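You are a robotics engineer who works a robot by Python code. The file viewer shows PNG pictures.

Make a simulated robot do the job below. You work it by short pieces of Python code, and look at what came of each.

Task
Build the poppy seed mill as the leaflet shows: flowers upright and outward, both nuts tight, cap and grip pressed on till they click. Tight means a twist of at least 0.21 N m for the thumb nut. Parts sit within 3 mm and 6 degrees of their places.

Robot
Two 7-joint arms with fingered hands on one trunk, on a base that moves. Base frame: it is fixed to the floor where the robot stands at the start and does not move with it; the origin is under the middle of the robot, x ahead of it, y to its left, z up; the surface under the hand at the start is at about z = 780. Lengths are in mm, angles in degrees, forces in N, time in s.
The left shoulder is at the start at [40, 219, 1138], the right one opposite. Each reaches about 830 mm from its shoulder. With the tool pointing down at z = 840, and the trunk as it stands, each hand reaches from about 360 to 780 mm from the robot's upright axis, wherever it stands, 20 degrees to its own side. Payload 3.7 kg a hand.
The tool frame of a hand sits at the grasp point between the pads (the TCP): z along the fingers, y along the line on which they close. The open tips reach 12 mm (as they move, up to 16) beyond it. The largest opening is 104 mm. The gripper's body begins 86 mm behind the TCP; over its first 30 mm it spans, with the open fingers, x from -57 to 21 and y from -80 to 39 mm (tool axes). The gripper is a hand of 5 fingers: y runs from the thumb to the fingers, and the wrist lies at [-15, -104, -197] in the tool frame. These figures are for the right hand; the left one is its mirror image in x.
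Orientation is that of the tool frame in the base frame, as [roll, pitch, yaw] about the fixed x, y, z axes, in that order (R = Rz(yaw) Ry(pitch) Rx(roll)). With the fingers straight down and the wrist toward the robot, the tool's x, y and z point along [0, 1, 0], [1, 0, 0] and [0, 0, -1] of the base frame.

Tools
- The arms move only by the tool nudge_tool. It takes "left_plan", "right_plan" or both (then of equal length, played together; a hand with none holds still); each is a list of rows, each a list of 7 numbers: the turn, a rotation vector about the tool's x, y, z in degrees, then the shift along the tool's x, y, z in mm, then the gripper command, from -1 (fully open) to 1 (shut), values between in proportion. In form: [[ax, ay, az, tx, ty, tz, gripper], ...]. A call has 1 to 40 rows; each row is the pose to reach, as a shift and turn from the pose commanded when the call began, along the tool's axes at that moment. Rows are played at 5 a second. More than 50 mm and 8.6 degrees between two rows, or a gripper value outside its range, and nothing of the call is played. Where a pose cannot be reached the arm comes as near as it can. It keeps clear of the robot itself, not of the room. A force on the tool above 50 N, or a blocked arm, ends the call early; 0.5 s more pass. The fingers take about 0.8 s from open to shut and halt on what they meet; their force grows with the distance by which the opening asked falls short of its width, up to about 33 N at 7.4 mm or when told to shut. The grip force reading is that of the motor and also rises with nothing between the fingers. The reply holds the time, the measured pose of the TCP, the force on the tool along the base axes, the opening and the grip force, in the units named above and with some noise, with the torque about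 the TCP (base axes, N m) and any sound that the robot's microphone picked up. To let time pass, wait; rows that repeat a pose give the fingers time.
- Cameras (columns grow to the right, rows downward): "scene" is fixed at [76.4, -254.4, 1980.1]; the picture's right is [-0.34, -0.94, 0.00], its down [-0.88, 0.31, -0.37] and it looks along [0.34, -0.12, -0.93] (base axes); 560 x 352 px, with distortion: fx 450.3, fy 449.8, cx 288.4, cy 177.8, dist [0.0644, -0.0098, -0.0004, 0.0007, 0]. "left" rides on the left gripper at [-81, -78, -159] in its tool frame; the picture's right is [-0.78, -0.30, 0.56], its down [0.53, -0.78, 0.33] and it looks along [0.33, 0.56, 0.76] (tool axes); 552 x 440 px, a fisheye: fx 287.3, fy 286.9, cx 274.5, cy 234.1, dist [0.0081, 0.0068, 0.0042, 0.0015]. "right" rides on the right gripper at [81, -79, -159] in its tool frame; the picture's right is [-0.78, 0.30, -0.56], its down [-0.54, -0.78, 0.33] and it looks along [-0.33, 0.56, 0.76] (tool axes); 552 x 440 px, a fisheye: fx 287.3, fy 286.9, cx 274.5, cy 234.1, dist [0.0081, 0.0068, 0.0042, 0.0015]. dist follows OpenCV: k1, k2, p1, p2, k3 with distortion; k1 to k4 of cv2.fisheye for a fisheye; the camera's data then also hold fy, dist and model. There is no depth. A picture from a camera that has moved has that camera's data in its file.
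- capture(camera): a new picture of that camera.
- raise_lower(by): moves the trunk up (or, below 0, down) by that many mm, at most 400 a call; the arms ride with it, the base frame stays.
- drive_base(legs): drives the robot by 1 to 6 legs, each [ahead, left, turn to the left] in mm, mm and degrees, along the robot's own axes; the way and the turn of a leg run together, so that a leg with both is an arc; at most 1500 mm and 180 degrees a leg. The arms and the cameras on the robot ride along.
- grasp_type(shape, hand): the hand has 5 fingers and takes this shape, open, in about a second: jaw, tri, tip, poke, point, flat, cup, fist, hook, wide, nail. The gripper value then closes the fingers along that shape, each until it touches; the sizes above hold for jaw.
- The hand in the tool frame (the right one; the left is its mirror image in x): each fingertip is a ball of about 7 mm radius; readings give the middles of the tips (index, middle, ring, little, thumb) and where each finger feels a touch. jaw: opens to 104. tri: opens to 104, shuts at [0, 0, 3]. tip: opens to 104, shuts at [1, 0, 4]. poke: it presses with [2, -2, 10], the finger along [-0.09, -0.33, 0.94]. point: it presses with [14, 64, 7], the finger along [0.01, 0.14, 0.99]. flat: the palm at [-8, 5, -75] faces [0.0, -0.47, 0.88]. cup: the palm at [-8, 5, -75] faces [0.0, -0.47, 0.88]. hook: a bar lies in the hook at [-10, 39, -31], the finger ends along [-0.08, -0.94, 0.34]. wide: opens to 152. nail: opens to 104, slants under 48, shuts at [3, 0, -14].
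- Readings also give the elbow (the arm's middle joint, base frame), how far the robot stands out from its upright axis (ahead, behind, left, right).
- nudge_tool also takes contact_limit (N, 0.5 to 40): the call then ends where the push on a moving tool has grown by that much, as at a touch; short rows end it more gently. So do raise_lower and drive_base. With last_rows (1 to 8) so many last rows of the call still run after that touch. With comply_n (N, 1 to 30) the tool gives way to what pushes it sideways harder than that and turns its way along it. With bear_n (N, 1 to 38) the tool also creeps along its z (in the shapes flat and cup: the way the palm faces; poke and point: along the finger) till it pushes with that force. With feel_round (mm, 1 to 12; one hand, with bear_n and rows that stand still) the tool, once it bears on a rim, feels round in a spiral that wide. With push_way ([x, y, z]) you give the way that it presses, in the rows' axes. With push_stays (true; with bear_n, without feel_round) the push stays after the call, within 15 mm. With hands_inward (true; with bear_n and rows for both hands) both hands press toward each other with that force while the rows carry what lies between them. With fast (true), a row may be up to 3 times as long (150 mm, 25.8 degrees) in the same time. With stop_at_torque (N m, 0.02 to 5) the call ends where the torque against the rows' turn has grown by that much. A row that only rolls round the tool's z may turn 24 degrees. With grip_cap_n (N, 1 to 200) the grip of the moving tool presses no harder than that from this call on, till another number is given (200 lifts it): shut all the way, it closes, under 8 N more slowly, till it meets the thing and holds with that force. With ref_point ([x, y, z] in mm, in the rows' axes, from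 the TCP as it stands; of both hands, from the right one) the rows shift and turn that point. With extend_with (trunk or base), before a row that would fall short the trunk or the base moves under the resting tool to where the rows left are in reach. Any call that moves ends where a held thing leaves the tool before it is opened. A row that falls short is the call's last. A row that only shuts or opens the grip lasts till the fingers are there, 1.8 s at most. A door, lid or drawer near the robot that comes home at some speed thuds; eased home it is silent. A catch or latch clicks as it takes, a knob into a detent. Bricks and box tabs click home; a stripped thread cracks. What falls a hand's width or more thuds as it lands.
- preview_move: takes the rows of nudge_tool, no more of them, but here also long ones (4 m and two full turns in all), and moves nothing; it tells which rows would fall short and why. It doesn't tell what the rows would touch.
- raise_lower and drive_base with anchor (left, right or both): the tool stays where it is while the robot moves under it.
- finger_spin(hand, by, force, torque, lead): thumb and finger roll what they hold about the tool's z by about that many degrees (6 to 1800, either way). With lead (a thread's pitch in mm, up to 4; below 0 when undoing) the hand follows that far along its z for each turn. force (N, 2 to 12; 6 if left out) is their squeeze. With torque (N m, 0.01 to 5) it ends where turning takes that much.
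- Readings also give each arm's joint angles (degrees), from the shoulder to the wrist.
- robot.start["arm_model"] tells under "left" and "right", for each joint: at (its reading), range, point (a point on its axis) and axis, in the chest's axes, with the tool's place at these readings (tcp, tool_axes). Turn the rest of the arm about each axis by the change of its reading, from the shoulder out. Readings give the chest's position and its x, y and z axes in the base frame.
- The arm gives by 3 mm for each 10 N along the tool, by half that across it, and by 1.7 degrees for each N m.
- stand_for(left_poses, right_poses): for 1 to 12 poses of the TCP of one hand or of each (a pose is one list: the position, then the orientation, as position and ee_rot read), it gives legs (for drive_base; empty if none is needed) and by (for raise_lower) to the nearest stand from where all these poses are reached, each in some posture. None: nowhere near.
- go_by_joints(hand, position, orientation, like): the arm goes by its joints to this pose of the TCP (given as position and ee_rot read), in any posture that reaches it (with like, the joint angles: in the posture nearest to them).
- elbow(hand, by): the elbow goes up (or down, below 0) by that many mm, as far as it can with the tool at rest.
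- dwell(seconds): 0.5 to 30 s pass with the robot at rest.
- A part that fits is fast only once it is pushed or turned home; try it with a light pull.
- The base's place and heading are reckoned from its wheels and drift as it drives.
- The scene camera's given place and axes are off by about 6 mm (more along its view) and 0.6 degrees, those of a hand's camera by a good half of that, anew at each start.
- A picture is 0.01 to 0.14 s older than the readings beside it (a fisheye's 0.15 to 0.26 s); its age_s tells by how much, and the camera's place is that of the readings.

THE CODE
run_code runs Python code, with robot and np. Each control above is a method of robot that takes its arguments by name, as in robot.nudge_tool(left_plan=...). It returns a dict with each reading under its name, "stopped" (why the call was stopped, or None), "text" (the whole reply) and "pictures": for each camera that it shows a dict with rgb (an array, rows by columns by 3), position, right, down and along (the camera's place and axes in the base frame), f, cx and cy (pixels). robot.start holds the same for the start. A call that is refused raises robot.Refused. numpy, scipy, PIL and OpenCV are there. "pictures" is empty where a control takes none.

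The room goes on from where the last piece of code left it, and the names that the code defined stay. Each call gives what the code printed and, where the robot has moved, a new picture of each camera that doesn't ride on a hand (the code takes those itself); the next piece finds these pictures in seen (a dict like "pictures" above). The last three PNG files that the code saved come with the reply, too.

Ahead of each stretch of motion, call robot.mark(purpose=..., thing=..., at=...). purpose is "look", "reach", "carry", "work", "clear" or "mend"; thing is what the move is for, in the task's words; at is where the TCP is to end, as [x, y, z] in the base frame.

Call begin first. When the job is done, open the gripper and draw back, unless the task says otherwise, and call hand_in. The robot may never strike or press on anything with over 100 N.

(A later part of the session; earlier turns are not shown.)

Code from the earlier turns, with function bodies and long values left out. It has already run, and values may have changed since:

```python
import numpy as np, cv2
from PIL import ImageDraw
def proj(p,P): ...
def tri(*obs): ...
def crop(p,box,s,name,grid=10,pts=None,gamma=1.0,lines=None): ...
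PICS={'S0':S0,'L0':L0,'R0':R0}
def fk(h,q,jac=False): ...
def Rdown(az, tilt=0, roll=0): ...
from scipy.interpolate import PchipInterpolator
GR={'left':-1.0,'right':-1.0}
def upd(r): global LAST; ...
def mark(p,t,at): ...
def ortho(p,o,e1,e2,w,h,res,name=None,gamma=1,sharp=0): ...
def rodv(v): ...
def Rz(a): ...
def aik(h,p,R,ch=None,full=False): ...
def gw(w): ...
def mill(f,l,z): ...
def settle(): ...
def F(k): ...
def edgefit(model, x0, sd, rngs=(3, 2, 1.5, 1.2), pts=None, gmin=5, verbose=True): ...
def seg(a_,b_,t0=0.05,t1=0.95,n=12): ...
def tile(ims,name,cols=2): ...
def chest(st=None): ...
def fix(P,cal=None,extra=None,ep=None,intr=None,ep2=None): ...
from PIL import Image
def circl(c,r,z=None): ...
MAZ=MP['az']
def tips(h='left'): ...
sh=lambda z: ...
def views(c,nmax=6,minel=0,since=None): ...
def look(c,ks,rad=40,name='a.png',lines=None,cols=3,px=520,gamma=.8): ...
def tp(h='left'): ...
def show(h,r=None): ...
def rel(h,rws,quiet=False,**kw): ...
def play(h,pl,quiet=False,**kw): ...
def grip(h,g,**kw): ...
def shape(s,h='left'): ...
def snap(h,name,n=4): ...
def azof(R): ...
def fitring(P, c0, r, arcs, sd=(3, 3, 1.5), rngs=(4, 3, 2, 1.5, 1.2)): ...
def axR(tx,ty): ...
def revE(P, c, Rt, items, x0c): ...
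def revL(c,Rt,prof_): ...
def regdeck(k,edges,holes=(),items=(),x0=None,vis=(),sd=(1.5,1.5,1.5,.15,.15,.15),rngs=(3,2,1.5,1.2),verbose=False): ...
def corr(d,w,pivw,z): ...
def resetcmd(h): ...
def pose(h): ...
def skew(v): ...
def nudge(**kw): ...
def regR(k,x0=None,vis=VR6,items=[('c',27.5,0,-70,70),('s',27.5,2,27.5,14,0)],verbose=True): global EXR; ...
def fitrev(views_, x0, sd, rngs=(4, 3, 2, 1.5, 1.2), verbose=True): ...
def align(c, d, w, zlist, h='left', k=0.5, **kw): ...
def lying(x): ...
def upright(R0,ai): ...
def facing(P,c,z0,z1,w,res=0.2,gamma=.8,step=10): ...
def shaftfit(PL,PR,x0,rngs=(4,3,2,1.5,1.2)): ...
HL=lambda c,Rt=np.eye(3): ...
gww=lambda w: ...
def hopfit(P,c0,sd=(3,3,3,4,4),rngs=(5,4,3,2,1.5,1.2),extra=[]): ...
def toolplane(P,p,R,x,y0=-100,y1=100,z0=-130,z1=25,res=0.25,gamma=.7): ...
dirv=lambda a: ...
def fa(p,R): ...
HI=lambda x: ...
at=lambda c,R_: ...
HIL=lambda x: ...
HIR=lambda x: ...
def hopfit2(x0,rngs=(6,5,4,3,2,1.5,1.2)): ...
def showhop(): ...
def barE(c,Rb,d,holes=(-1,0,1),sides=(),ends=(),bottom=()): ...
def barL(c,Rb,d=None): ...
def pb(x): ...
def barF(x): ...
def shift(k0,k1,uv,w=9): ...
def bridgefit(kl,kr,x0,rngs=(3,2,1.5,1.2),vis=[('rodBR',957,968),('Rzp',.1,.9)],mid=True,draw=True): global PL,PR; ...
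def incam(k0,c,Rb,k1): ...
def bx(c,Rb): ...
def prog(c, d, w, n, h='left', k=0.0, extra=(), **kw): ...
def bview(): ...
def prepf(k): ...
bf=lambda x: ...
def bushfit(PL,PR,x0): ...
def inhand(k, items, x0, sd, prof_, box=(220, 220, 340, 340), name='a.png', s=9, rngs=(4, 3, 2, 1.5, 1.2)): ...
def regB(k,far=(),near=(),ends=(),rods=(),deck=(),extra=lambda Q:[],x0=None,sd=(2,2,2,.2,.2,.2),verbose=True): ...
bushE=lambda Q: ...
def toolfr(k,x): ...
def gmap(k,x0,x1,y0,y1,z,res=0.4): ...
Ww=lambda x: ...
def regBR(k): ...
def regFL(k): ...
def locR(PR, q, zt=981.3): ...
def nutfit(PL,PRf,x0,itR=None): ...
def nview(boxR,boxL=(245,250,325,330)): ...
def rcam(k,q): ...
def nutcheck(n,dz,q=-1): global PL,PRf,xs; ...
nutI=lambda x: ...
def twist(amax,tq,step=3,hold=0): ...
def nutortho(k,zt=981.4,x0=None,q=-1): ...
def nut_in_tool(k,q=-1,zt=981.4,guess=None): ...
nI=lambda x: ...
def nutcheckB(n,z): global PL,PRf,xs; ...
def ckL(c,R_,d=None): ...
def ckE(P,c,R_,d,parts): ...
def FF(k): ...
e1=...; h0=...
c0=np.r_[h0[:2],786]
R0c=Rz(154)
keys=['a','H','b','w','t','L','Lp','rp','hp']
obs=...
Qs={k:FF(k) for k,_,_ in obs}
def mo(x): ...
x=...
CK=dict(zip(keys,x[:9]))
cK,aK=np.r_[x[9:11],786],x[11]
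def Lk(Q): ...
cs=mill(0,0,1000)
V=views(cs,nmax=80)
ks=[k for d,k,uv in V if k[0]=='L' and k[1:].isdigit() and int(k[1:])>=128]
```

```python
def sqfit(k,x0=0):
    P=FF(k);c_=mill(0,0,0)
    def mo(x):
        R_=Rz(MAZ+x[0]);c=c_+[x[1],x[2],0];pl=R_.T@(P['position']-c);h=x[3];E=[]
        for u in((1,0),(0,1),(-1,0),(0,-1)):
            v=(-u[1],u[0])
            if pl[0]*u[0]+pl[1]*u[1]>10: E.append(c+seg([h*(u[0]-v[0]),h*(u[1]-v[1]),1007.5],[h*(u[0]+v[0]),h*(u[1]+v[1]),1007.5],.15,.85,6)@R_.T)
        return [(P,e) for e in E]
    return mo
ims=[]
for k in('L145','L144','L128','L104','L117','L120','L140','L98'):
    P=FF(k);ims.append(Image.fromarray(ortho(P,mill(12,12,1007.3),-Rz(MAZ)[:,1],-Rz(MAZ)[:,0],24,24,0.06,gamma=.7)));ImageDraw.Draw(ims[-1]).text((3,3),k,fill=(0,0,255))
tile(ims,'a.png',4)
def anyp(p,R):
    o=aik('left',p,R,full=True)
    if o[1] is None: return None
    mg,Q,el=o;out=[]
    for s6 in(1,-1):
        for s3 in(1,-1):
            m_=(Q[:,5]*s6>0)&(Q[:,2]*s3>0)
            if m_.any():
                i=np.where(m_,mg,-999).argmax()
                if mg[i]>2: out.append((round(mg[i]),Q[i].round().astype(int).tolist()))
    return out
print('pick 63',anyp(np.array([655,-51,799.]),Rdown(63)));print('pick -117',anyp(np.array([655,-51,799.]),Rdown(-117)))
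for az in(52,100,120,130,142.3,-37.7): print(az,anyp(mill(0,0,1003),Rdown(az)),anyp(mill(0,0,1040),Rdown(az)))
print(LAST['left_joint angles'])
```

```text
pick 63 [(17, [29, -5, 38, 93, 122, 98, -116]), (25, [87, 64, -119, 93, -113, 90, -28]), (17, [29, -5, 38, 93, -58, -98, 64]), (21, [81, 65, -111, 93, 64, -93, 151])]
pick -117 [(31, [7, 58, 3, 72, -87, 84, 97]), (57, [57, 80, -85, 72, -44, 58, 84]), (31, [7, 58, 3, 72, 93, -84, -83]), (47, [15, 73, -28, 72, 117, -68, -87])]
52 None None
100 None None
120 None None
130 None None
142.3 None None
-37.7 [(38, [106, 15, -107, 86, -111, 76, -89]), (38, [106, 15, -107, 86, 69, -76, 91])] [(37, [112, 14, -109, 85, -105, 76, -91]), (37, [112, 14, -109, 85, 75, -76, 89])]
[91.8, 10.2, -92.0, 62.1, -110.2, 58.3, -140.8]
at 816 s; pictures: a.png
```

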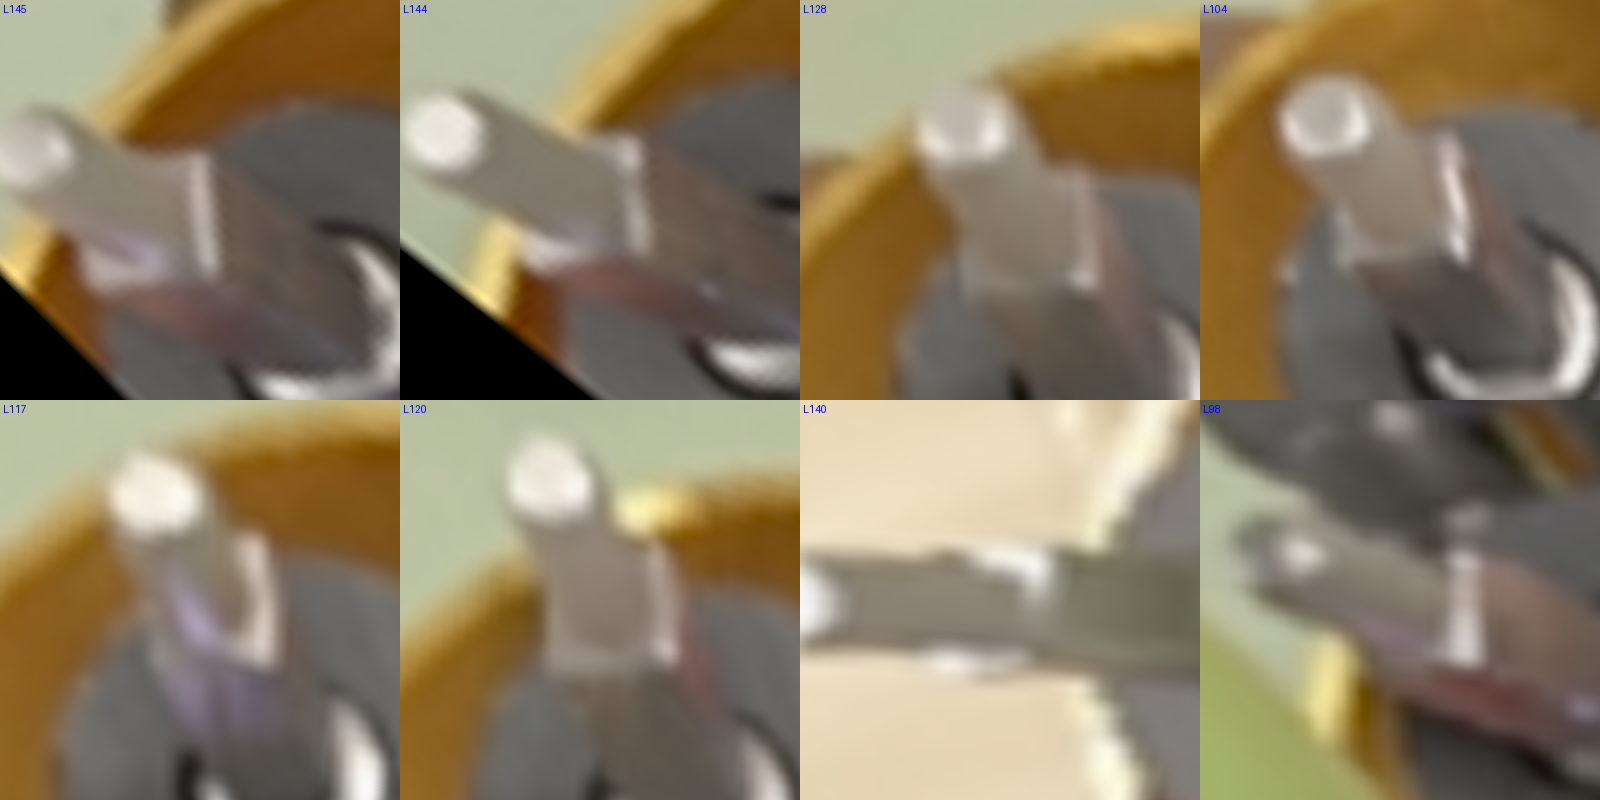

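```python
def fam(p,R,s6=1,near=None):
    o=aik('left',p,R,full=True)
    if o[1] is None: return None
    mg,Q,el=o;m_=(Q[:,5]*s6>0)&(mg>2)
    if not m_.any(): return None
    sc=np.minimum(mg,30) if near is None else np.minimum(mg,25)-0.25*np.abs(Q-near)[:,:4].sum(1)
    i=np.where(m_,sc,-999).argmax();return Q[i],mg[i]
def trace(q0,q1,n=12):
    c_,Rc=chest()
    for t in np.linspace(0,1,n+1):
        p,R=fk('left',q0+(q1-q0)*t);p=c_+Rc@p;R=Rc@R;cam=p+R@[-81,-78,-159];print('%.2f'%t,p.round(),'tilt %.0f'%np.degrees(np.arccos(-R[2,2])),'az %.0f'%azof(R),'cam',cam.round())
qn=np.array(LAST['left_joint angles'])
for ps,az in(([480,-440,1060],-68),([560,-260,1020],-70)):
    q0,m0=fam(np.array(ps,float),Rdown(az),1,qn);q1,m1=fam(np.array([655,-51,900.]),Rdown(-117),-1,q0);print(q0.round(),m0,q1.round(),m1);trace(q0,q1)
q=q1
for p_,az in(([655,-51,799],-117),([650,-60,880],-112),([600,-170,980],-92),([520,-310,1040],-65),([440,-430,1055],-42),(mill(0,0,1035),-32),(mill(0,0,1000),-32),([450,-111,820],-14),([450,-111,820],-60),(mill(0,-90,1030),-38),([831,95,800],72),([831,95,800],-14)):
    o=fam(np.array(p_,float),Rdown(az),-1,q);print(np.round(p_),az,None if o is None else (o[0].round(),round(o[1])));q=q if o is None else o[0]
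```

```text
[ 100.   34.  -88.   89. -107.   69. -137.] 34.702170894461005 [ 71.  87. -84.  81. 129. -68. -83.] 35.013193054493854
code270:11: RuntimeWarning: invalid value encountered in arccos
  p,R=fk('left',q0+(q1-q0)*t);p=c_+Rc@p;R=Rc@R;cam=p+R@[-81,-78,-159];print('%.2f'%t,p.round(),'tilt %.0f'%np.degrees(np.arccos(-R[2,2])),'az %.0f'%azof(R),'cam',cam.round())
0.00 [ 480. -440. 1060.] tilt nan az -68 cam [ 376. -398. 1219.]
0.08 [ 435. -442. 1061.] tilt 27 az -66 cam [ 408. -389. 1246.]
0.17 [ 415. -449. 1096.] tilt 53 az -62 cam [ 463. -377. 1270.]
0.25 [ 436. -458. 1147.] tilt 79 az -58 cam [ 537. -356. 1278.]
0.33 [ 499. -460. 1192.] tilt 103 az -56 cam [ 618. -323. 1263.]
0.42 [ 594. -445. 1210.] tilt 121 az -58 cam [ 690. -276. 1225.]
0.50 [ 697. -406. 1191.] tilt 126 az -68 cam [ 739. -217. 1169.]
0.58 [ 783. -344. 1137.] tilt 117 az -88 cam [ 758. -153. 1108.]
0.67 [ 831. -268. 1060.] tilt 97 az -109 cam [ 747.  -93. 1056.]
0.75 [ 833. -191.  981.] tilt 74 az -121 cam [ 715.  -42. 1023.]
0.83 [ 793. -125.  919.] tilt 49 az -124 cam [ 675.   -2. 1014.]
0.92 [727. -79. 890.] tilt 24 az -122 cam [ 640.   28. 1028.]
1.00 [655. -51. 900.] tilt nan az -117 cam [ 618.   55. 1059.]
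[ 101.   69.  -94.  111. -101.   61. -152.] 19.853522039086073 [ 71.  87. -84.  81. 129. -68. -83.] 35.013193054493854
0.00 [ 560. -260. 1020.] tilt nan az -70 cam [ 457. -214. 1179.]
0.08 [ 512. -285. 1035.] tilt 26 az -64 cam [ 477. -218. 1215.]
0.17 [ 493. -311. 1078.] tilt 53 az -56 cam [ 520. -216. 1246.]
0.25 [ 513. -331. 1131.] tilt 78 az -48 cam [ 582. -202. 1261.]
0.33 [ 572. -337. 1174.] tilt 100 az -42 cam [ 650. -176. 1252.]
0.42 [ 654. -323. 1190.] tilt 117 az -41 cam [ 710. -138. 1220.]
0.50 [ 740. -288. 1172.] tilt 122 az -49 cam [ 749.  -93. 1169.]
0.58 [ 807. -236. 1121.] tilt 113 az -74 cam [ 760.  -47. 1113.]
0.67 [ 840. -177. 1050.] tilt 95 az -107 cam [ 744.   -8. 1063.]
0.75 [ 831. -122.  977.] tilt 73 az -122 cam [ 710.   21. 1030.]
0.83 [787. -81. 919.] tilt 49 az -125 cam [ 670.   38. 1020.]
0.92 [723. -58. 892.] tilt 24 az -122 cam [ 637.   47. 1031.]
1.00 [655. -51. 900.] tilt nan az -117 cam [ 618.   55. 1059.]
[655 -51 799] -117 (array([ 57.,  80., -85.,  72., 136., -58., -96.]), 28)
[650 -60 880] -112 (array([ 60.,  87., -76.,  83., 128., -61., -79.]), 36)
[ 600 -170  980] -92 (array([ 62.,  82., -58., 104., 101., -60., -22.]), 40)
[ 520 -310 1040] -65 (array([ 75.,  54., -58., 111.,  65., -82.,  38.]), 33)
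[ 440 -430 1055] -42 (array([ 97.,  27., -85.,  95.,  61., -90.,  77.]), 25)
[ 410. -476. 1035.] -32 (array([101.,  14., -94.,  83.,  64., -89.,  90.]), 26)
[ 410. -476. 1000.] -32 (array([ 98.,  14., -96.,  84.,  61., -87.,  92.]), 28)
[ 450 -111  820] -14 None
[ 450 -111  820] -60 (array([  77.,   87., -120.,  140.,   13.,  -48.,   77.]), 4)
[ 355. -547. 1030.] -38 (array([101.,  -1., -97.,  65.,  67., -82.,  83.]), 22)
[831  95 800] 72 (array([  71.,   64., -100.,   42.,   68.,  -76.,  113.]), 39)
[831  95 800] -14 (array([  67.,   86., -103.,   65.,   86.,  -22.,   28.]), 44)
at 816 s; pictures: none, as the robot has not moved
```

```python
q=qn
for p_,az in(([425,-560,1040],-60),([470,-440,1050],-25),([540,-300,1030],25),([600,-180,990],80),([635,-100,950],135),([652,-60,910],190),([655,-51,870],230),([655,-51,799],243)):
    o=fam(np.array(p_,float),Rdown(az),1,q);print(np.round(p_),az,None if o is None else (o[0].round(),round(o[1])));q=q if o is None else o[0]
def zpath(wps,h='left',step=30,rstep=14,start=None):
    # tool stays vertical; wps: (pos,az,grip); az unwrapped
    p0,R0_=start or pose(h);a0=azof(R0_);a0+=360*round((wps[0][1]-a0)/360);P=[p0]+[np.array(w[0],float) for w in wps];A=[a0]+[w[1] for w in wps];G=[GR[h]]
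    for w in wps: G.append(G[-1] if w[2] is None else w[2])
    s=np.cumsum([0]+[max(np.linalg.norm(P[i]-P[i-1])/step,abs(A[i]-A[i-1])/rstep,.3) for i in range(1,len(P))]);n=int(np.ceil(s[-1]*1.15))
    u=np.arange(1,n+1)/n;u=u-0.33*np.sin(2*np.pi*u)/(2*np.pi);t=u*s[-1]
    pp=PchipInterpolator(s,np.array(P))(t);aa=PchipInterpolator(s,np.array(A))(t);gg=np.interp(t,s,G)
    return [[0,0,a0-aa[i],*(R0_.T@(pp[i]-p0)),gg[i]] for i in range(n)]
p,R=pose('left')
Wz=[(p+[0,0,25],-66,gw(46)),(p+[10,15,60],-55,None),([475,-440,1050],-25,None),([545,-300,1030],25,None),([603,-180,990],80,None),([637,-100,950],135,None),([652,-60,905],195,None),([655,-51,850],243.1,gw(36))]
rw=zpath(Wz);print(len(rw));r=robot.preview_move(left_plan=[[float(v) for v in w] for w in rw]);print(r['text'])
```

```text
[ 425 -560 1040] -60 (array([  97.,    8.,  -89.,   60., -112.,   69., -131.]), 31)
[ 470 -440 1050] -25 (array([ 105.,   22.,  -97.,   86., -113.,   90.,  -89.]), 25)
[ 540 -300 1030] 25 (array([ 122.,   28., -126.,   94.,  -90.,   96.,  -47.]), 19)
[ 600 -180  990] 80 (array([ 120.,   38., -136.,   85.,  -73.,  104.,  -16.]), 11)
[ 635 -100  950] 135 (array([ 113.,   50., -138.,   68.,  -55.,  105.,   14.]), 9)
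[652 -60 910] 190 (array([ 104.,   66., -128.,   62.,  -44.,   95.,   50.]), 19)
[655 -51 870] 230 (array([  96.,   80., -118.,   73.,  -43.,   71.,   79.]), 29)
[655 -51 799] 243 (array([  82.,   79., -116.,   72.,  -35.,   55.,   80.]), 31)
32
every row is in reach
left fingertips at the last pose, as now bent (base frame): [[642.0, -60.0, 845.0], [658.0, -70.0, 845.0], [681.0, -59.0, 914.0], [693.0, -62.0, 920.0], [664.0, -34.0, 846.0]]
at 816 s; pictures: scene
```

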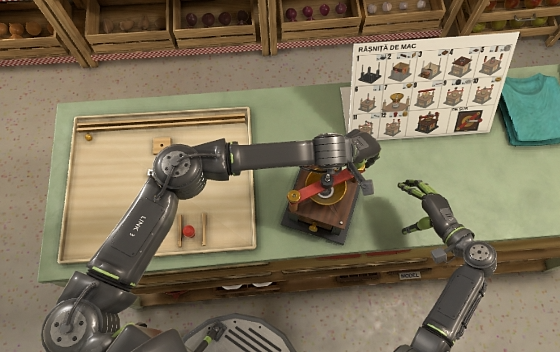

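```python
p,R=pose('left');mark('clear','thumb nut',p+[0,0,60])
r=rel('left',[[0,0,-4,0,0,0,gw(40)],[0,0,-6,0,0,-2,gw(44)]]);resetcmd('left')
p,R=pose('left');Kg=cK+Rz(aK)@[1.3,0,0]
Wz=[(p+[0,0,25],-62,None),(p+[10,15,60],-52,None),([475,-440,1050],-25,None),([545,-300,1030],25,None),([603,-180,990],80,None),([637,-100,950],135,None),([652,-60,905],195,None),([Kg[0],Kg[1],845],aK+90,gw(36))]
rw=zpath(Wz);print(len(rw),np.abs(np.diff(np.array(rw)[:,2])).max(),np.linalg.norm(np.diff(np.array(rw)[:,3:6],axis=0),axis=1).max())
mark('reach','crank',[Kg[0],Kg[1],799.5])
try:
    r=rel('left',rw);settle();resetcmd('left');show('left');print(LAST['left_joint angles'],azof(tp('left')[1]));snap('left','L146');snap('right','R146')
    crop(F('L146'),(180,170,480,420),4,'a.png',grid=0,lines=ckL(cK,Rz(aK)));crop(rcam('R146',0),(0,40,230,170),6,'b.png',grid=0,gamma=0.7)
except robot.Refused as e: print('refused',e)
```

```text
t 818.2 stop  | left [ 419.8 -564.8  982.7] mill [ 62.4 -64.1] F [-0.2, 0.8, -0.3] T [-0.01, -0.02, 0.0] w 44.9 gf 0.1
32 15.393621507089051 35.70324412655105
refused row 11 steps farther than a row can; nothing moved
at 818 s; pictures: scene
```

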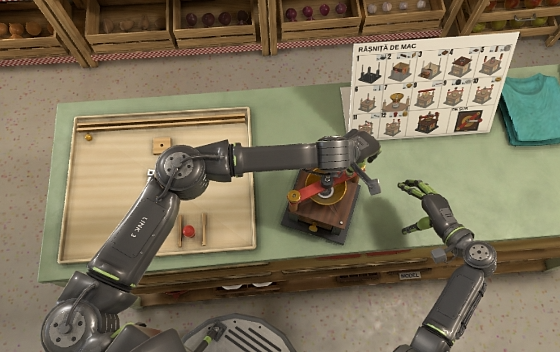

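```python
def zpath2(pts,ts,a1,n,g1=None,h='left',aprof=None):
    # positions at row numbers ts; the heading runs evenly (or by aprof) to a1
    p0,R0_=pose(h);a0=azof(R0_);k=np.arange(1,n+1);pp=PchipInterpolator(np.r_[0,ts],np.array([p0]+[np.array(q,float) for q in pts]))(k)
    aa=a0+(a1-a0)*(k/n if aprof is None else np.interp(k,*aprof));gg=np.interp(k,[0,n*0.6,n],[GR[h],GR[h],GR[h] if g1 is None else g1])
    rw=[[0,0,float(a0-aa[i]),*map(float,R0_.T@(pp[i]-p0)),float(gg[i])] for i in range(n)];D=np.diff(np.vstack([np.zeros(7),rw]),axis=0);print('a0',a0,'max steps',np.abs(D[:,2]).max(),np.linalg.norm(D[:,3:6],axis=1).max());return rw
p,R=pose('left')
rw=zpath2([p+[0,0,25],p+[10,15,60],[478,-440,1050],[550,-290,1030],[610,-160,985],[640,-85,940],[653,-56,890],[Kg[0],Kg[1],845]],[2,4,8,13,19,26,33,40],aK+90,40,gw(36),aprof=([0,4,38,40],[0,0.065,0.968,1]))
r=robot.preview_move(left_plan=rw);print(r['text'])
if 'every row' in r['text']:
    r=rel('left',rw);settle();resetcmd('left');show('left');print(LAST['left_joint angles'],azof(tp('left')[1]));snap('left','L146');snap('right','R146')
    crop(F('L146'),(180,170,480,420),4,'a.png',grid=0,lines=ckL(cK,Rz(aK)));crop(rcam('R146',0),(0,40,230,170),6,'b.png',grid=0,gamma=0.7)
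```

```text
a0 -65.74851360600464 max steps 8.202848821890939 35.30871294266947
every row is in reach
left fingertips at the last pose, as now bent (base frame): [[638.0, -73.0, 837.0], [653.0, -81.0, 837.0], [684.0, -56.0, 896.0], [695.0, -61.0, 904.0], [672.0, -24.0, 838.0]]
t 827.2 stop  | left [658.7 -50.5 842. ] mill [-63.1 488.8] F [-0.5, -0.2, -0.5] T [0.0, -0.02, -0.02] w 36.3 gf 0.0
t 827.7 stop  | left [658.7 -50.6 842.2] mill [-63.  488.8] F [0.16, -0.38, 0.69] T [-0.03, -0.02, -0.03] w 36.3 gf 0.1
[92.5, 82.3, -119.4, 75.8, -40.6, 59.3, 86.1] -117.11720539758828
at 828 s; pictures: scene, a.png, b.png
```

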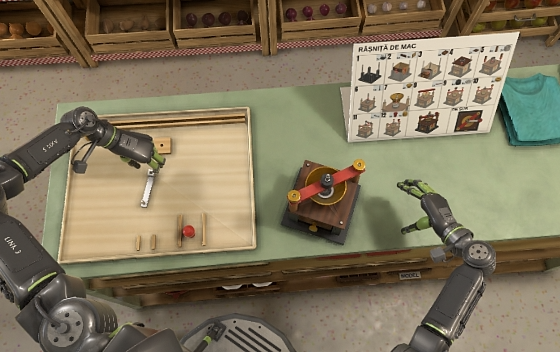

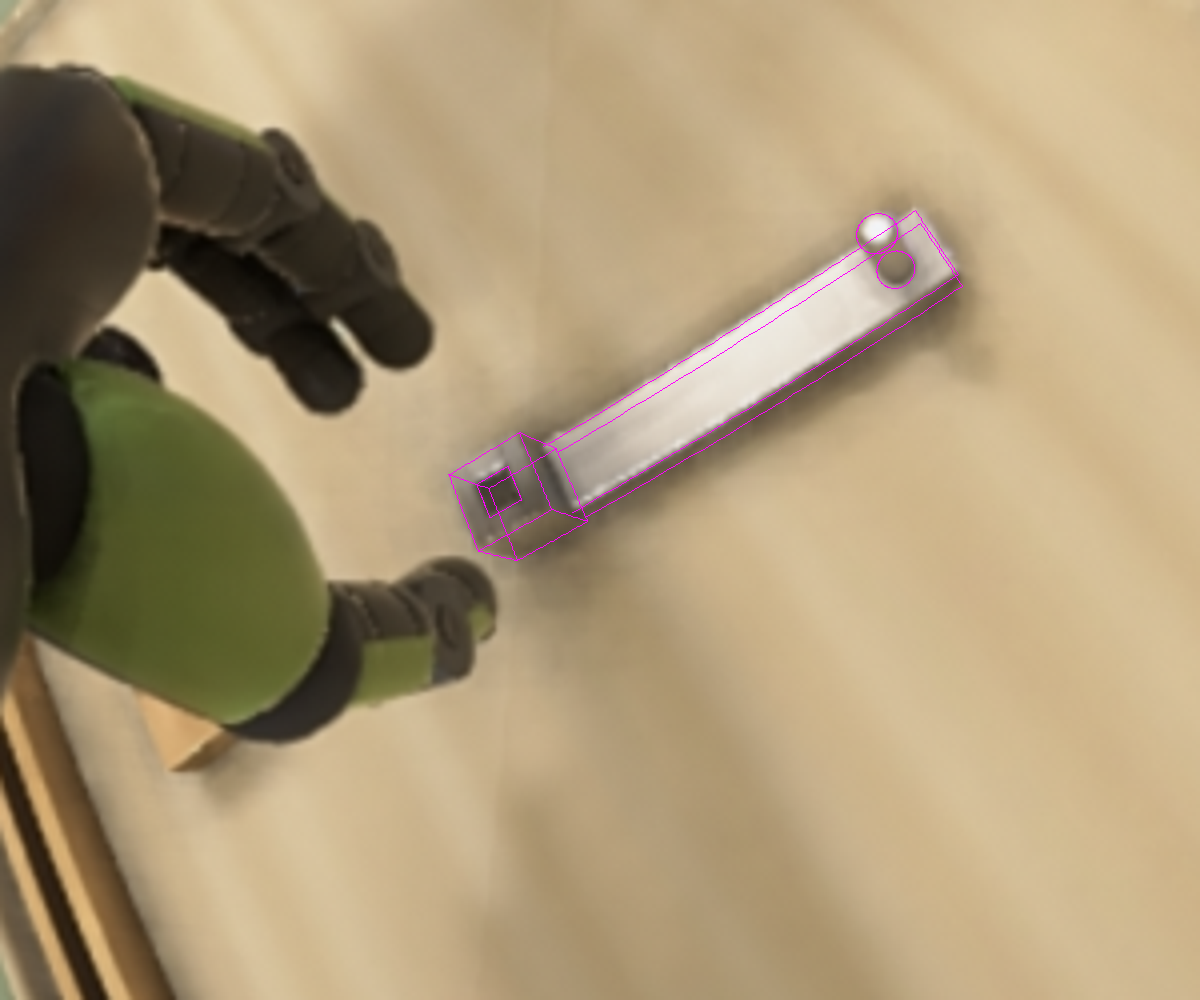

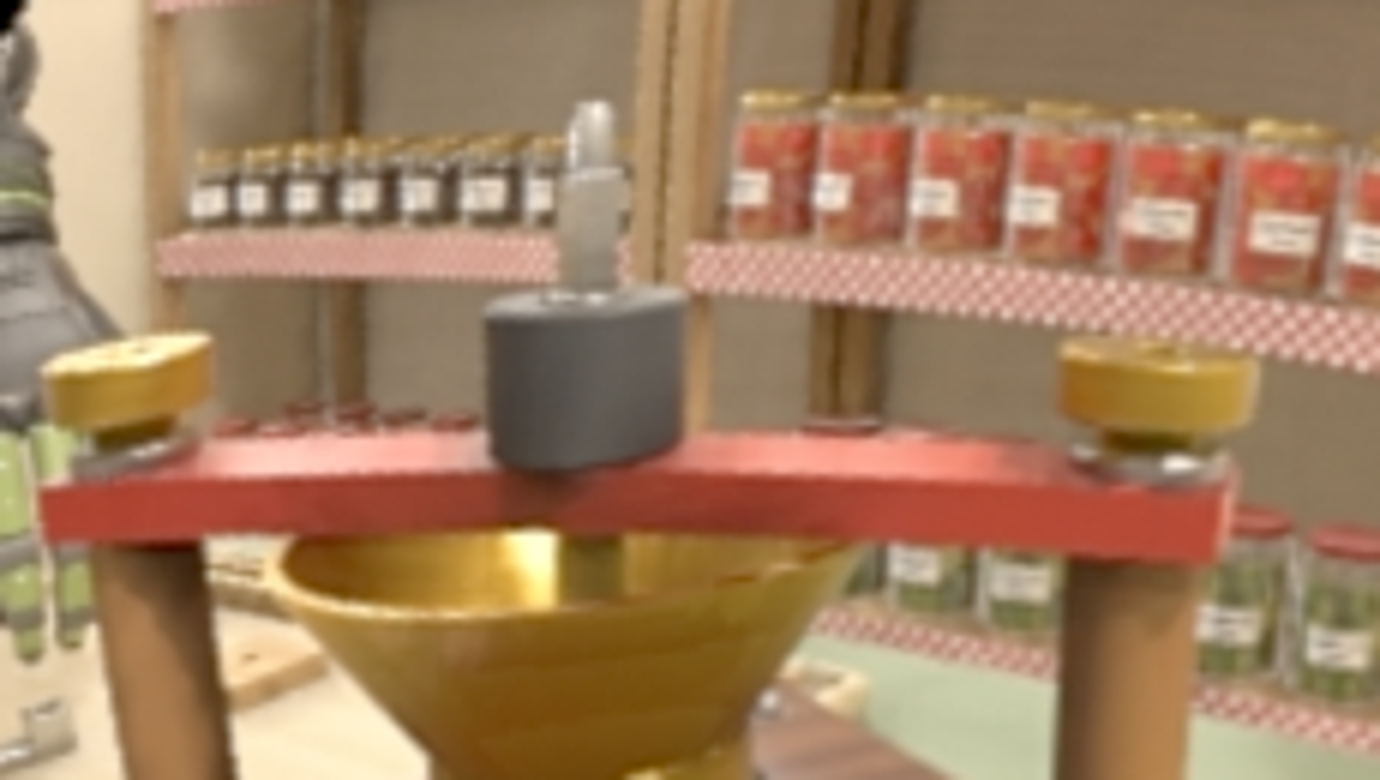

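```python
Q=FF('L146')
parts=[('top',[1,2,3]),('hole',[0,1,2,3]),('bot',[1]),('arm',-1,1,15,78),('arm',1,1,15,92),('end',1),('pin',2)]
x=edgefit(lambda x:ckE(Q,np.r_[x[:2],786+x[3]],Rz(x[2]),CK,parts),[*cK[:2],aK,0],[3,3,2,1.5])
cK2,aK2=np.r_[x[:2],786+x[3]],x[2];pt,Rt=PICS['L146']['tool'];Kg=cK2+Rz(aK2)@[1.3,0,0]+[0,0,13.6];d=Rt.T@(Kg-pt);da=(aK2+90-azof(Rt)+180)%360-180;print(d,da)
g=gw(34)
r=rel('left',[[0,0,-da*min(1,t*1.6),d[0]*min(1,t*1.6),d[1]*min(1,t*1.6),d[2]*t,g] for t in(.15,.35,.55,.72,.85,.94,1)],contact_limit=3)
settle();snap('left','L147');tips();Q=FF('L147')
parts=[('top',[0,1,2,3]),('hole',[0,1,2,3]),('arm',-1,1,25,78),('arm',1,1,20,92),('end',1),('pin',2)]
x=edgefit(lambda x:ckE(Q,np.r_[x[:2],786+x[3]],Rz(x[2]),CK,parts),[*cK2[:2],aK2,x[3]],[3,3,2,1.5]);cK2,aK2=np.r_[x[:2],786+x[3]],x[2];pt,Rt=PICS['L147']['tool'];print('hub bottom in tool',Rt.T@(cK2-pt),aK2+90-azof(Rt))
crop(Q,(220,170,460,360),5,'a.png',grid=0,lines=ckL(cK2,Rz(aK2)))
```

```text
x [656.85 -51.47 153.19   0.99] sd [0.12 0.23 0.16 0.45]
  edge res ['0.0/0.5/6', '-0.1/0.1/6', '0.0/0.7/6', '-0.1/0.0/4', '-0.2/0.1/4', '0.3/0.1/4', '-0.1/0.1/4', '0.1/0.8/4', '-0.1/0.1/12', '-0.0/0.1/11', '0.4/0.2/5', '0.0/0.1/8', '-0.3/0.0/8', '-0.6/0.2/6']
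[-2.65  1.75 41.57] 0.30404007780134634
t 829.9 stop  | left [655.2 -50.9 798.8] mill [-65.6 486.4] F [0.5, 0.4, -0.5] T [0.0, 0.01, 0.02] w 35.0 gf 0.0
[[-8.3, 23.8, 4.3], [8.9, 23.5, 3.1], [23.8, -7.5, -54.8], [36.5, -7.3, -61.8], [-0.2, -25.9, 3.0]] None
x [656.51 -52.02 153.03  -0.53] sd [0.1  0.2  0.15 0.28]
  edge res ['-0.0/0.2/5', '-0.3/0.3/5', '-0.0/0.1/6', '-0.9/0.4/6', '0.1/0.1/4', '-0.1/0.1/4', '0.5/0.7/4', '0.1/0.2/3', '-0.1/0.2/12', '0.1/0.2/11', '0.4/0.2/5', '-0.1/0.3/8', '-0.3/0.2/8', '-0.3/0.8/6']
hub bottom in tool [ 1.85  0.45 13.47] 359.645444064222
at 830 s; pictures: scene, a.png
```

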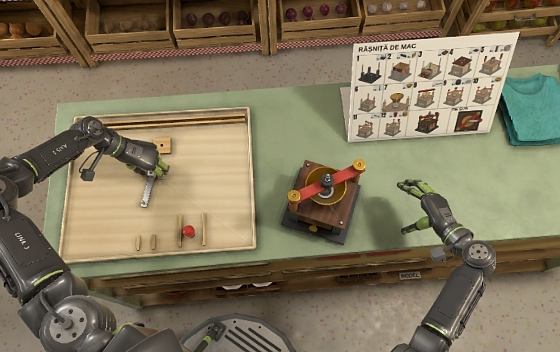

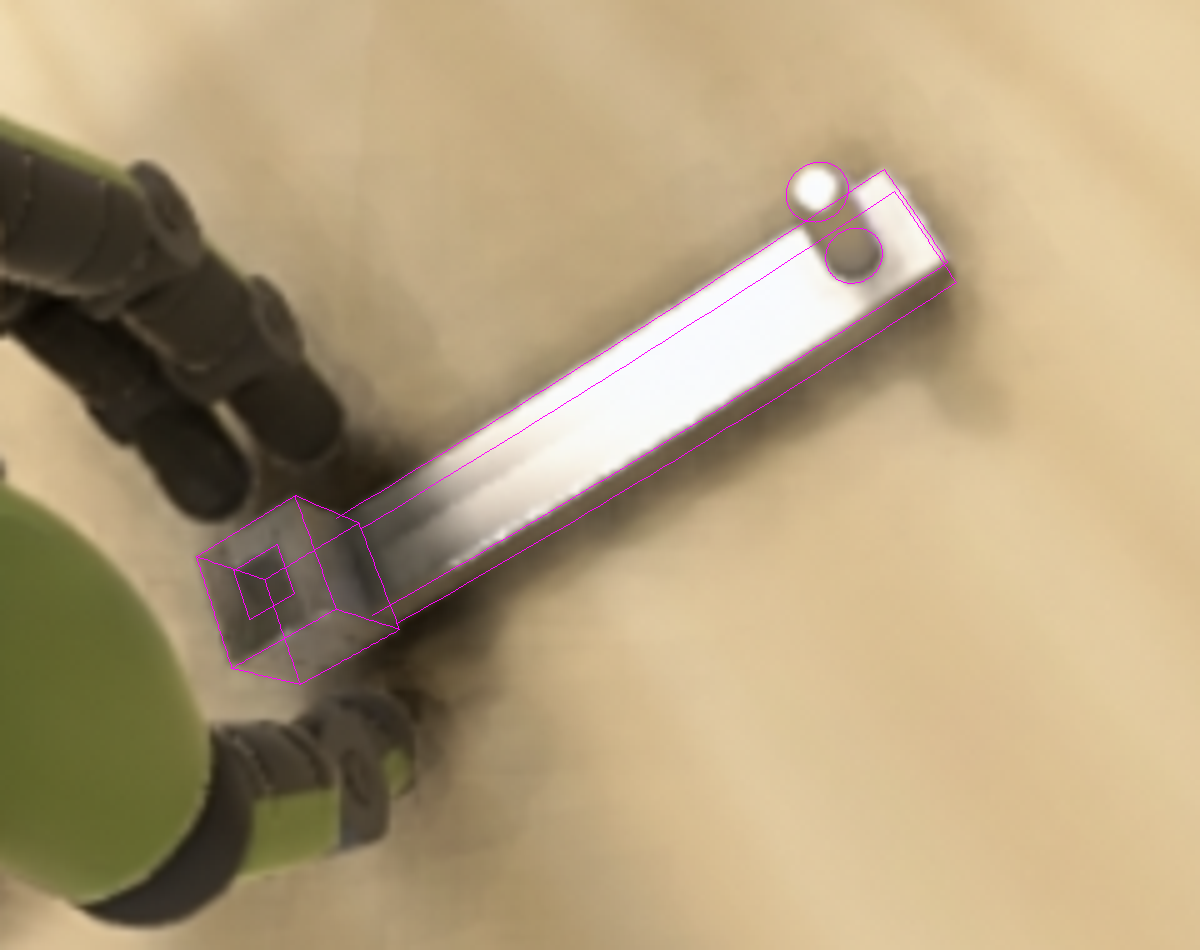

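```python
r=grip('left',1,grip_cap_n=14);tips()
if LAST['left_gripper_force']<12: r=grip('left',1);tips()
snap('left','L148')
def ckin(k,x0,parts=None,draw=True,name='a.png',rngs=(4,3,2,1.5,1.2)):
    # crank in the tool frame: hub bottom centre, then roll, pitch (pin down positive), yaw in its own axes
    P=fix(prepf(k));pt,Rt=PICS[k]['tool'];B=np.diag([-1,1,-1.])
    fr=lambda x:(pt+Rt@np.array(x[:3]),Rt@B@rodv(x[3:6]))
    parts=parts or [('top',[0,2,3]),('hole',[0,1,2,3]),('arm',-1,1,30,78),('arm',1,1,25,92),('end',1),('pin',2)]
    x=edgefit(lambda x:ckE(P,*fr(x),CK,parts),x0,[2,2,1,3,5,3],rngs=rngs)
    if draw: crop(P,(220,170,460,360),5,name,grid=0,lines=ckL(*fr(x)),gamma=.7)
    return x
xk=ckin('L148',[1.85,0,13.4,0,0,0],name='b.png')
if abs(xk[5])<5 and LAST['left_touch'][0] and LAST['left_touch'][1]:
    mark('carry','crank',mill(0,0,1002))
    r=rel('left',[[0,0,0,0,0,-z,1] for z in(3,8,16,26)]);settle();show('left');snap('left','L149');xk=ckin('L149',xk+[0,0,0,0,2,0],rngs=(6,4,3,2,1.5,1.2))
```

```text
t 832.1 stop  | left [655.2 -50.8 798.6] mill [-65.7 486.5] F [-0.16, -0.07, 0.13] T [0.0, 0.01, -0.02] w 15.8 gf 14.0
    left_touch : [[-6.7, 9.4, 3.6], [8.3, 9.5, 3.2], None, None, [0.0, -8.4, 2.5]]
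[[-8.6, 13.0, 3.8], [8.4, 13.7, 2.9], [25.2, -6.6, -60.0], [36.1, -7.7, -65.8], [-0.5, -14.2, 2.1]] [[-6.7, 9.4, 3.6], [8.3, 9.5, 3.2], None, None, [0.0, -8.4, 2.5]]
x [ 1.83  0.19 13.07  0.39 -0.74  0.07] sd [0.16 0.25 0.29 0.61 0.61 0.34]
  edge res ['-0.1/0.2/5', '-0.0/0.1/6', '-0.3/0.6/5', '0.1/0.0/4', '-0.1/0.2/4', '0.5/0.3/4', '0.0/0.0/2', '-0.2/0.1/12', '0.1/0.1/11', '0.2/0.2/5', '0.2/0.2/8', '-0.2/0.2/8', '-0.3/0.6/6']
t 833.4 stop  | left [655.6 -51.3 826.5] mill [-65.  486.3] F [0.2, 0.0, -1.8] T [0.0, -0.04, -0.03] w 13.8 gf 14.1
    left_touch : [[-10.1, 11.7, 7.4], [8.2, 9.1, 3.4], None, None, [-1.2, -7.5, 3.0]]
t 833.9 stop  | left [655.8 -51.3 826.5] mill [-64.9 486.5] F [0.01, -0.19, -1.33] T [-0.05, -0.06, 0.0] w 13.7 gf 14.3
    left_touch : [[-9.7, 11.3, 6.9], [7.9, 8.5, 2.9], None, None, [-1.1, -8.1, 3.8]]
x [ 4.56  0.48 14.41 -7.33 11.07  7.24] sd [0.18 0.42 0.66 0.63 0.68 0.47]
  edge res ['-0.1/0.3/6', '-0.0/0.4/6', '-0.2/0.3/6', '0.1/0.0/4', '-0.1/0.2/4', '0.4/0.2/4', '0.2/0.3/4', '-0.4/0.4/12', '0.2/0.1/11', '0.4/0.4/5', '0.1/0.1/8', '-0.7/0.2/8', '-0.6/0.4/6']
at 834 s; pictures: scene, b.png, a.png
```

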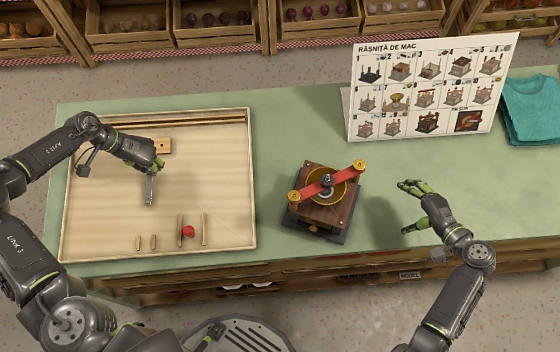

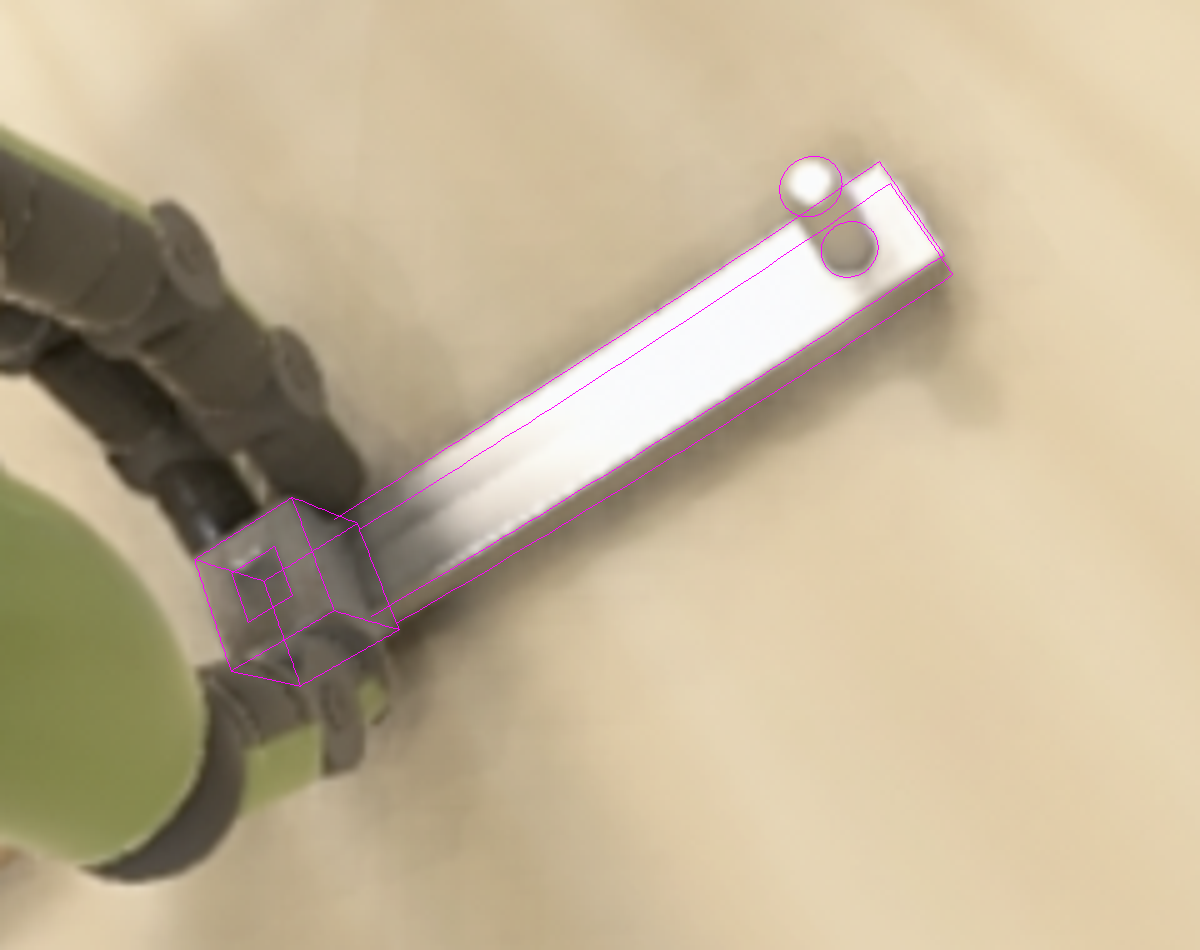

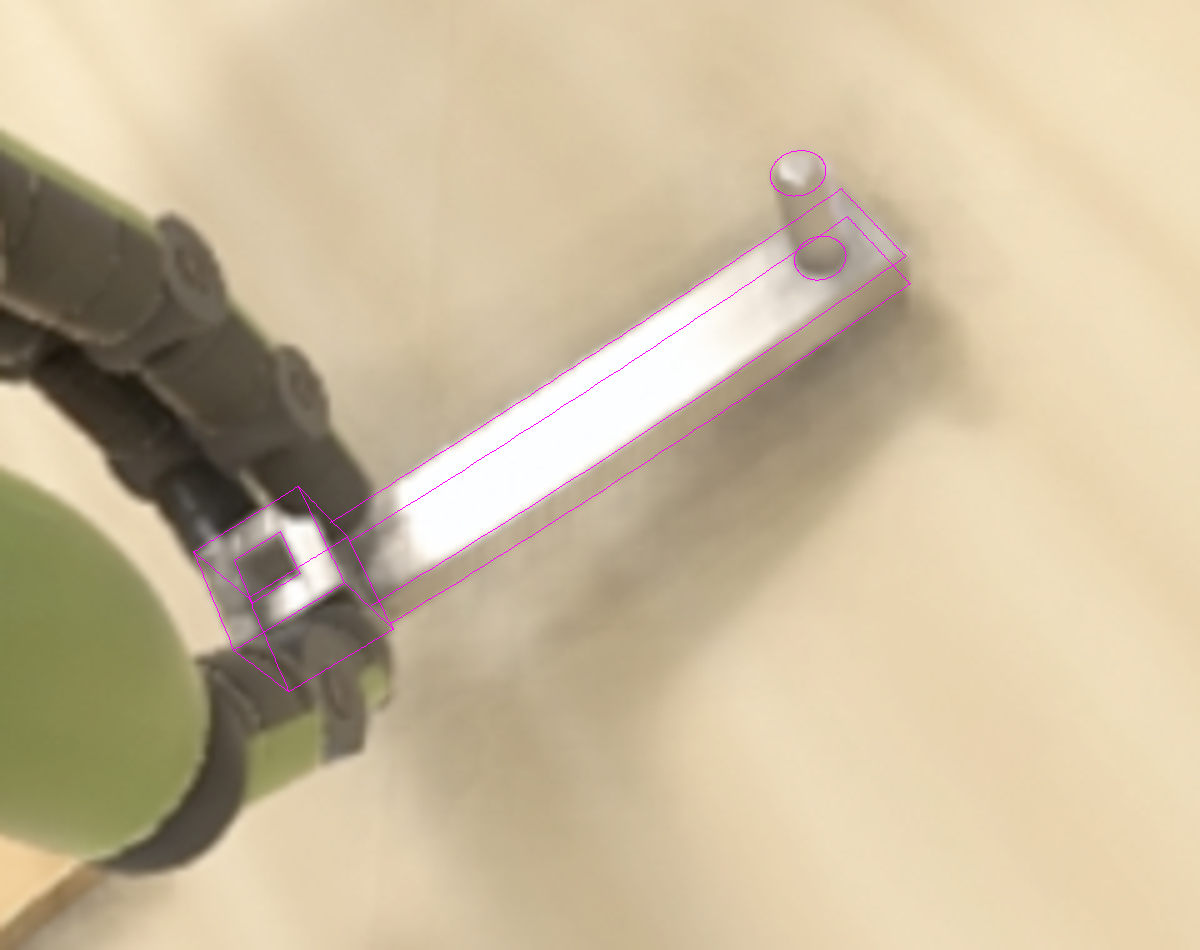

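```python
import inspect
print(CK, xk)
print(pose('left'))
```

```text
{'a': np.float64(8.992013635309055), 'H': np.float64(17.346669090148172), 'b': np.float64(3.9161889380199346), 'w': np.float64(7.963600327110053), 't': np.float64(7.003323192776274), 'L': np.float64(99.08677533677076), 'Lp': np.float64(89.46400489243656), 'rp': np.float64(3.8015646238095617), 'hp': np.float64(26.90678930564903)} [ 4.56  0.48 14.41 -7.33 11.07  7.24]
(array([655.37, -51.03, 825.64]), array([[ 0.89, -0.45,  0.  ],
       [-0.45, -0.89,  0.  ],
       [ 0.  , -0.  , -1.  ]]))
at 834 s; pictures: none, as the robot has not moved
```

```python
upd(robot.dwell(seconds=2.0)); show('left')
snap('left','L150'); 
xk2=ckin('L150',xk)
print(xk2)
print(LAST['text'])
```

```text
t 835.9 stop  | left [655.  -50.1 824.7] mill [-66.3 487. ] F [-0.16, -0.07, -1.19] T [0.02, 0.01, 0.01] w 13.2 gf 14.1
    left_touch : [[-8.8, 9.7, 6.0], [8.2, 9.2, 2.6], None, None, [0.4, -8.0, 3.2]]
x [  5.49  -0.31  14.46 -10.71  13.14   8.83] sd [0.2  0.42 0.67 0.63 0.62 0.44]
  edge res ['-0.2/0.2/5', '-0.1/0.1/6', '0.0/0.2/6', '0.2/0.1/4', '-0.4/0.4/4', '0.5/0.1/4', '-0.1/0.1/4', '-0.2/0.2/12', '0.2/0.4/11', '0.0/0.4/5', '0.3/0.2/8', '-0.3/0.3/8', '-0.3/0.4/5']
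[  5.49  -0.31  14.46 -10.71  13.14   8.83]
t: 835.9
left_position: [654.8, -51.0, 826.2]
left_ee_rot: [179.9, 0.0, -26.7]
left_wrist_force: [0.6, -0.6, -0.1]
left_mean force: [-0.16, -0.07, -1.19]
left_wrist_torque: [0.02, 0.01, 0.01]
left_grip_width: 13.2
left_gripper_force: 14.1
left_shape: tri
left_fingertips: [[-8.2, 10.0, 3.5], [9.5, 14.4, 3.8], [25.3, -3.7, -65.6], [37.0, -5.6, -69.5], [-1.5, -13.2, 1.5]]
left_touch: [[-8.8, 9.7, 6.0], [8.2, 9.2, 2.6], -, -, [0.4, -8.0, 3.2]]
left_joint angles: [89.1, 81.6, -118.8, 75.5, -38.9, 57.0, 84.5]
left_elbow: [515.1, 202.2, 1163.2]
right_position: [306.3, -651.3, 889.0]
right_ee_rot: [153.9, -28.3, 87.1]
right_wrist_force: [0.5, -0.4, -0.4]
right_mean force: [0.0, 0.03, -0.03]
right_wrist_torque: [0.01, 0.0, 0.0]
right_grip_width: 103.8
right_gripper_force: 0.2
right_shape: jaw
right_fingertips: [[5.9, 57.9, 2.6], [-11.4, 59.3, 4.1], [-28.0, 59.2, -0.1], [-42.8, 57.3, -19.2], [-0.5, -59.3, 2.0]]
right_joint angles: [55.3, 19.7, -22.0, 37.4, 94.0, -68.0, -49.4]
right_elbow: [-41.3, -469.3, 1016.5]
trunk travel left (down, up): [-410.0, 62.0]
robot x, y, heading: [32.4, -41.7, -52.4]
stands out: [734.0, 336.0, 650.0, 402.0]
chest position: [34.1, -40.6, 1173.4]
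chest axes: [[0.6112, -0.7915, -0.0023], [0.7915, 0.6112, -0.0014], [0.0025, -0.0009, 1.0]]
at 836 s; pictures: scene, a.png
```

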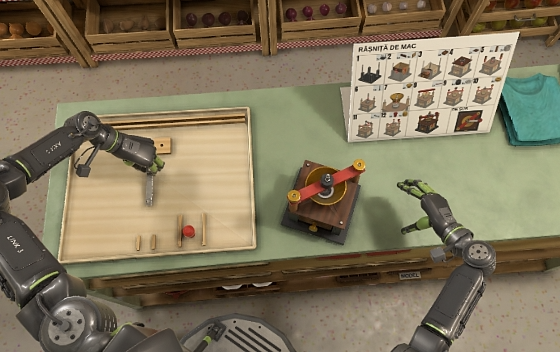

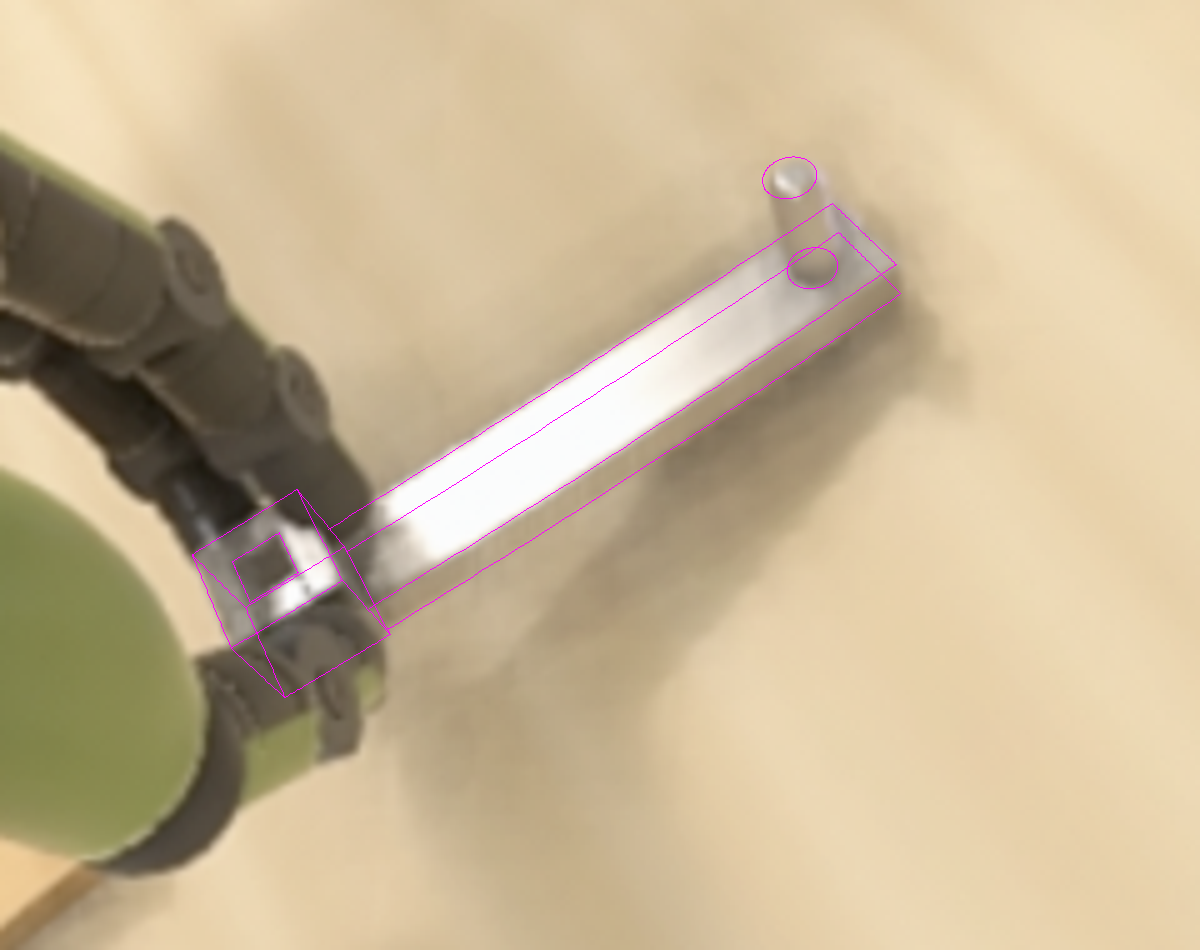

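```python
robot.mark(purpose='mend',thing='crank',at=[655,-51,802])
g=GR['left']
r=rel('left',[[0,0,0,0,0,z,g] for z in (4,9,14,18,21,23,24.5)],contact_limit=3)
print(r['stopped'])
```

```text
t 837.9 stop stopped in row 7 (left hand): the force on the tool changed by as much | left [655.1 -49.8 804.6] mill [-66.4 487.3] F [0.1, 0.8, 0.7] T [0.03, 0.15, 0.03] w 13.6 gf 13.9
    left_touch : [[-11.9, 9.1, 9.9], [7.8, 8.9, 2.1], None, None, [0.8, -8.2, 3.9]]
stopped in row 7 (left hand): the force on the tool changed by as much as was asked; the commanded pose now lies on the row's line, as far along as the tool got
at 838 s; pictures: scene
```

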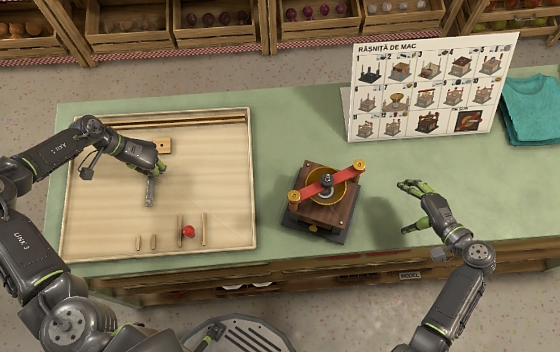

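```python
rel('left',[[0,0,0,0,0,0,gw(24)],[0,0,0,0,0,0,gw(34)],[0,0,0,0,0,-1,gw(42)]])
settle(); snap('left','L151')
x151=ckin('L151',[4,0,17,0,0,6])
print(x151, tp('left'))
```

```text
t 839.8 stop  | left [654.8 -50.  806.9] mill [-66.5 486.9] F [0.1, -0.1, -0.2] T [-0.01, 0.01, -0.03] w 42.9 gf 0.3
x [ 4.44  0.67 19.26 -0.04 -0.57  6.5 ] sd [0.13 0.31 0.36 0.69 0.63 0.39]
  edge res ['-0.3/0.2/5', '-0.2/0.1/6', '-0.7/0.1/6', '-0.0/0.1/4', '-0.5/0.3/4', '-0.3/0.3/4', '0.3/0.1/4', '-0.1/0.1/12', '0.1/0.2/11', '0.1/0.1/5', '0.1/0.2/8', '-0.4/0.1/8', '-0.8/0.4/6']
[ 4.44  0.67 19.26 -0.04 -0.57  6.5 ] (array([654.84, -50.06, 806.74]), array([[ 0.89, -0.45,  0.  ],
       [-0.45, -0.89,  0.  ],
       [ 0.  , -0.  , -1.  ]]))
at 840 s; pictures: scene, a.png
```

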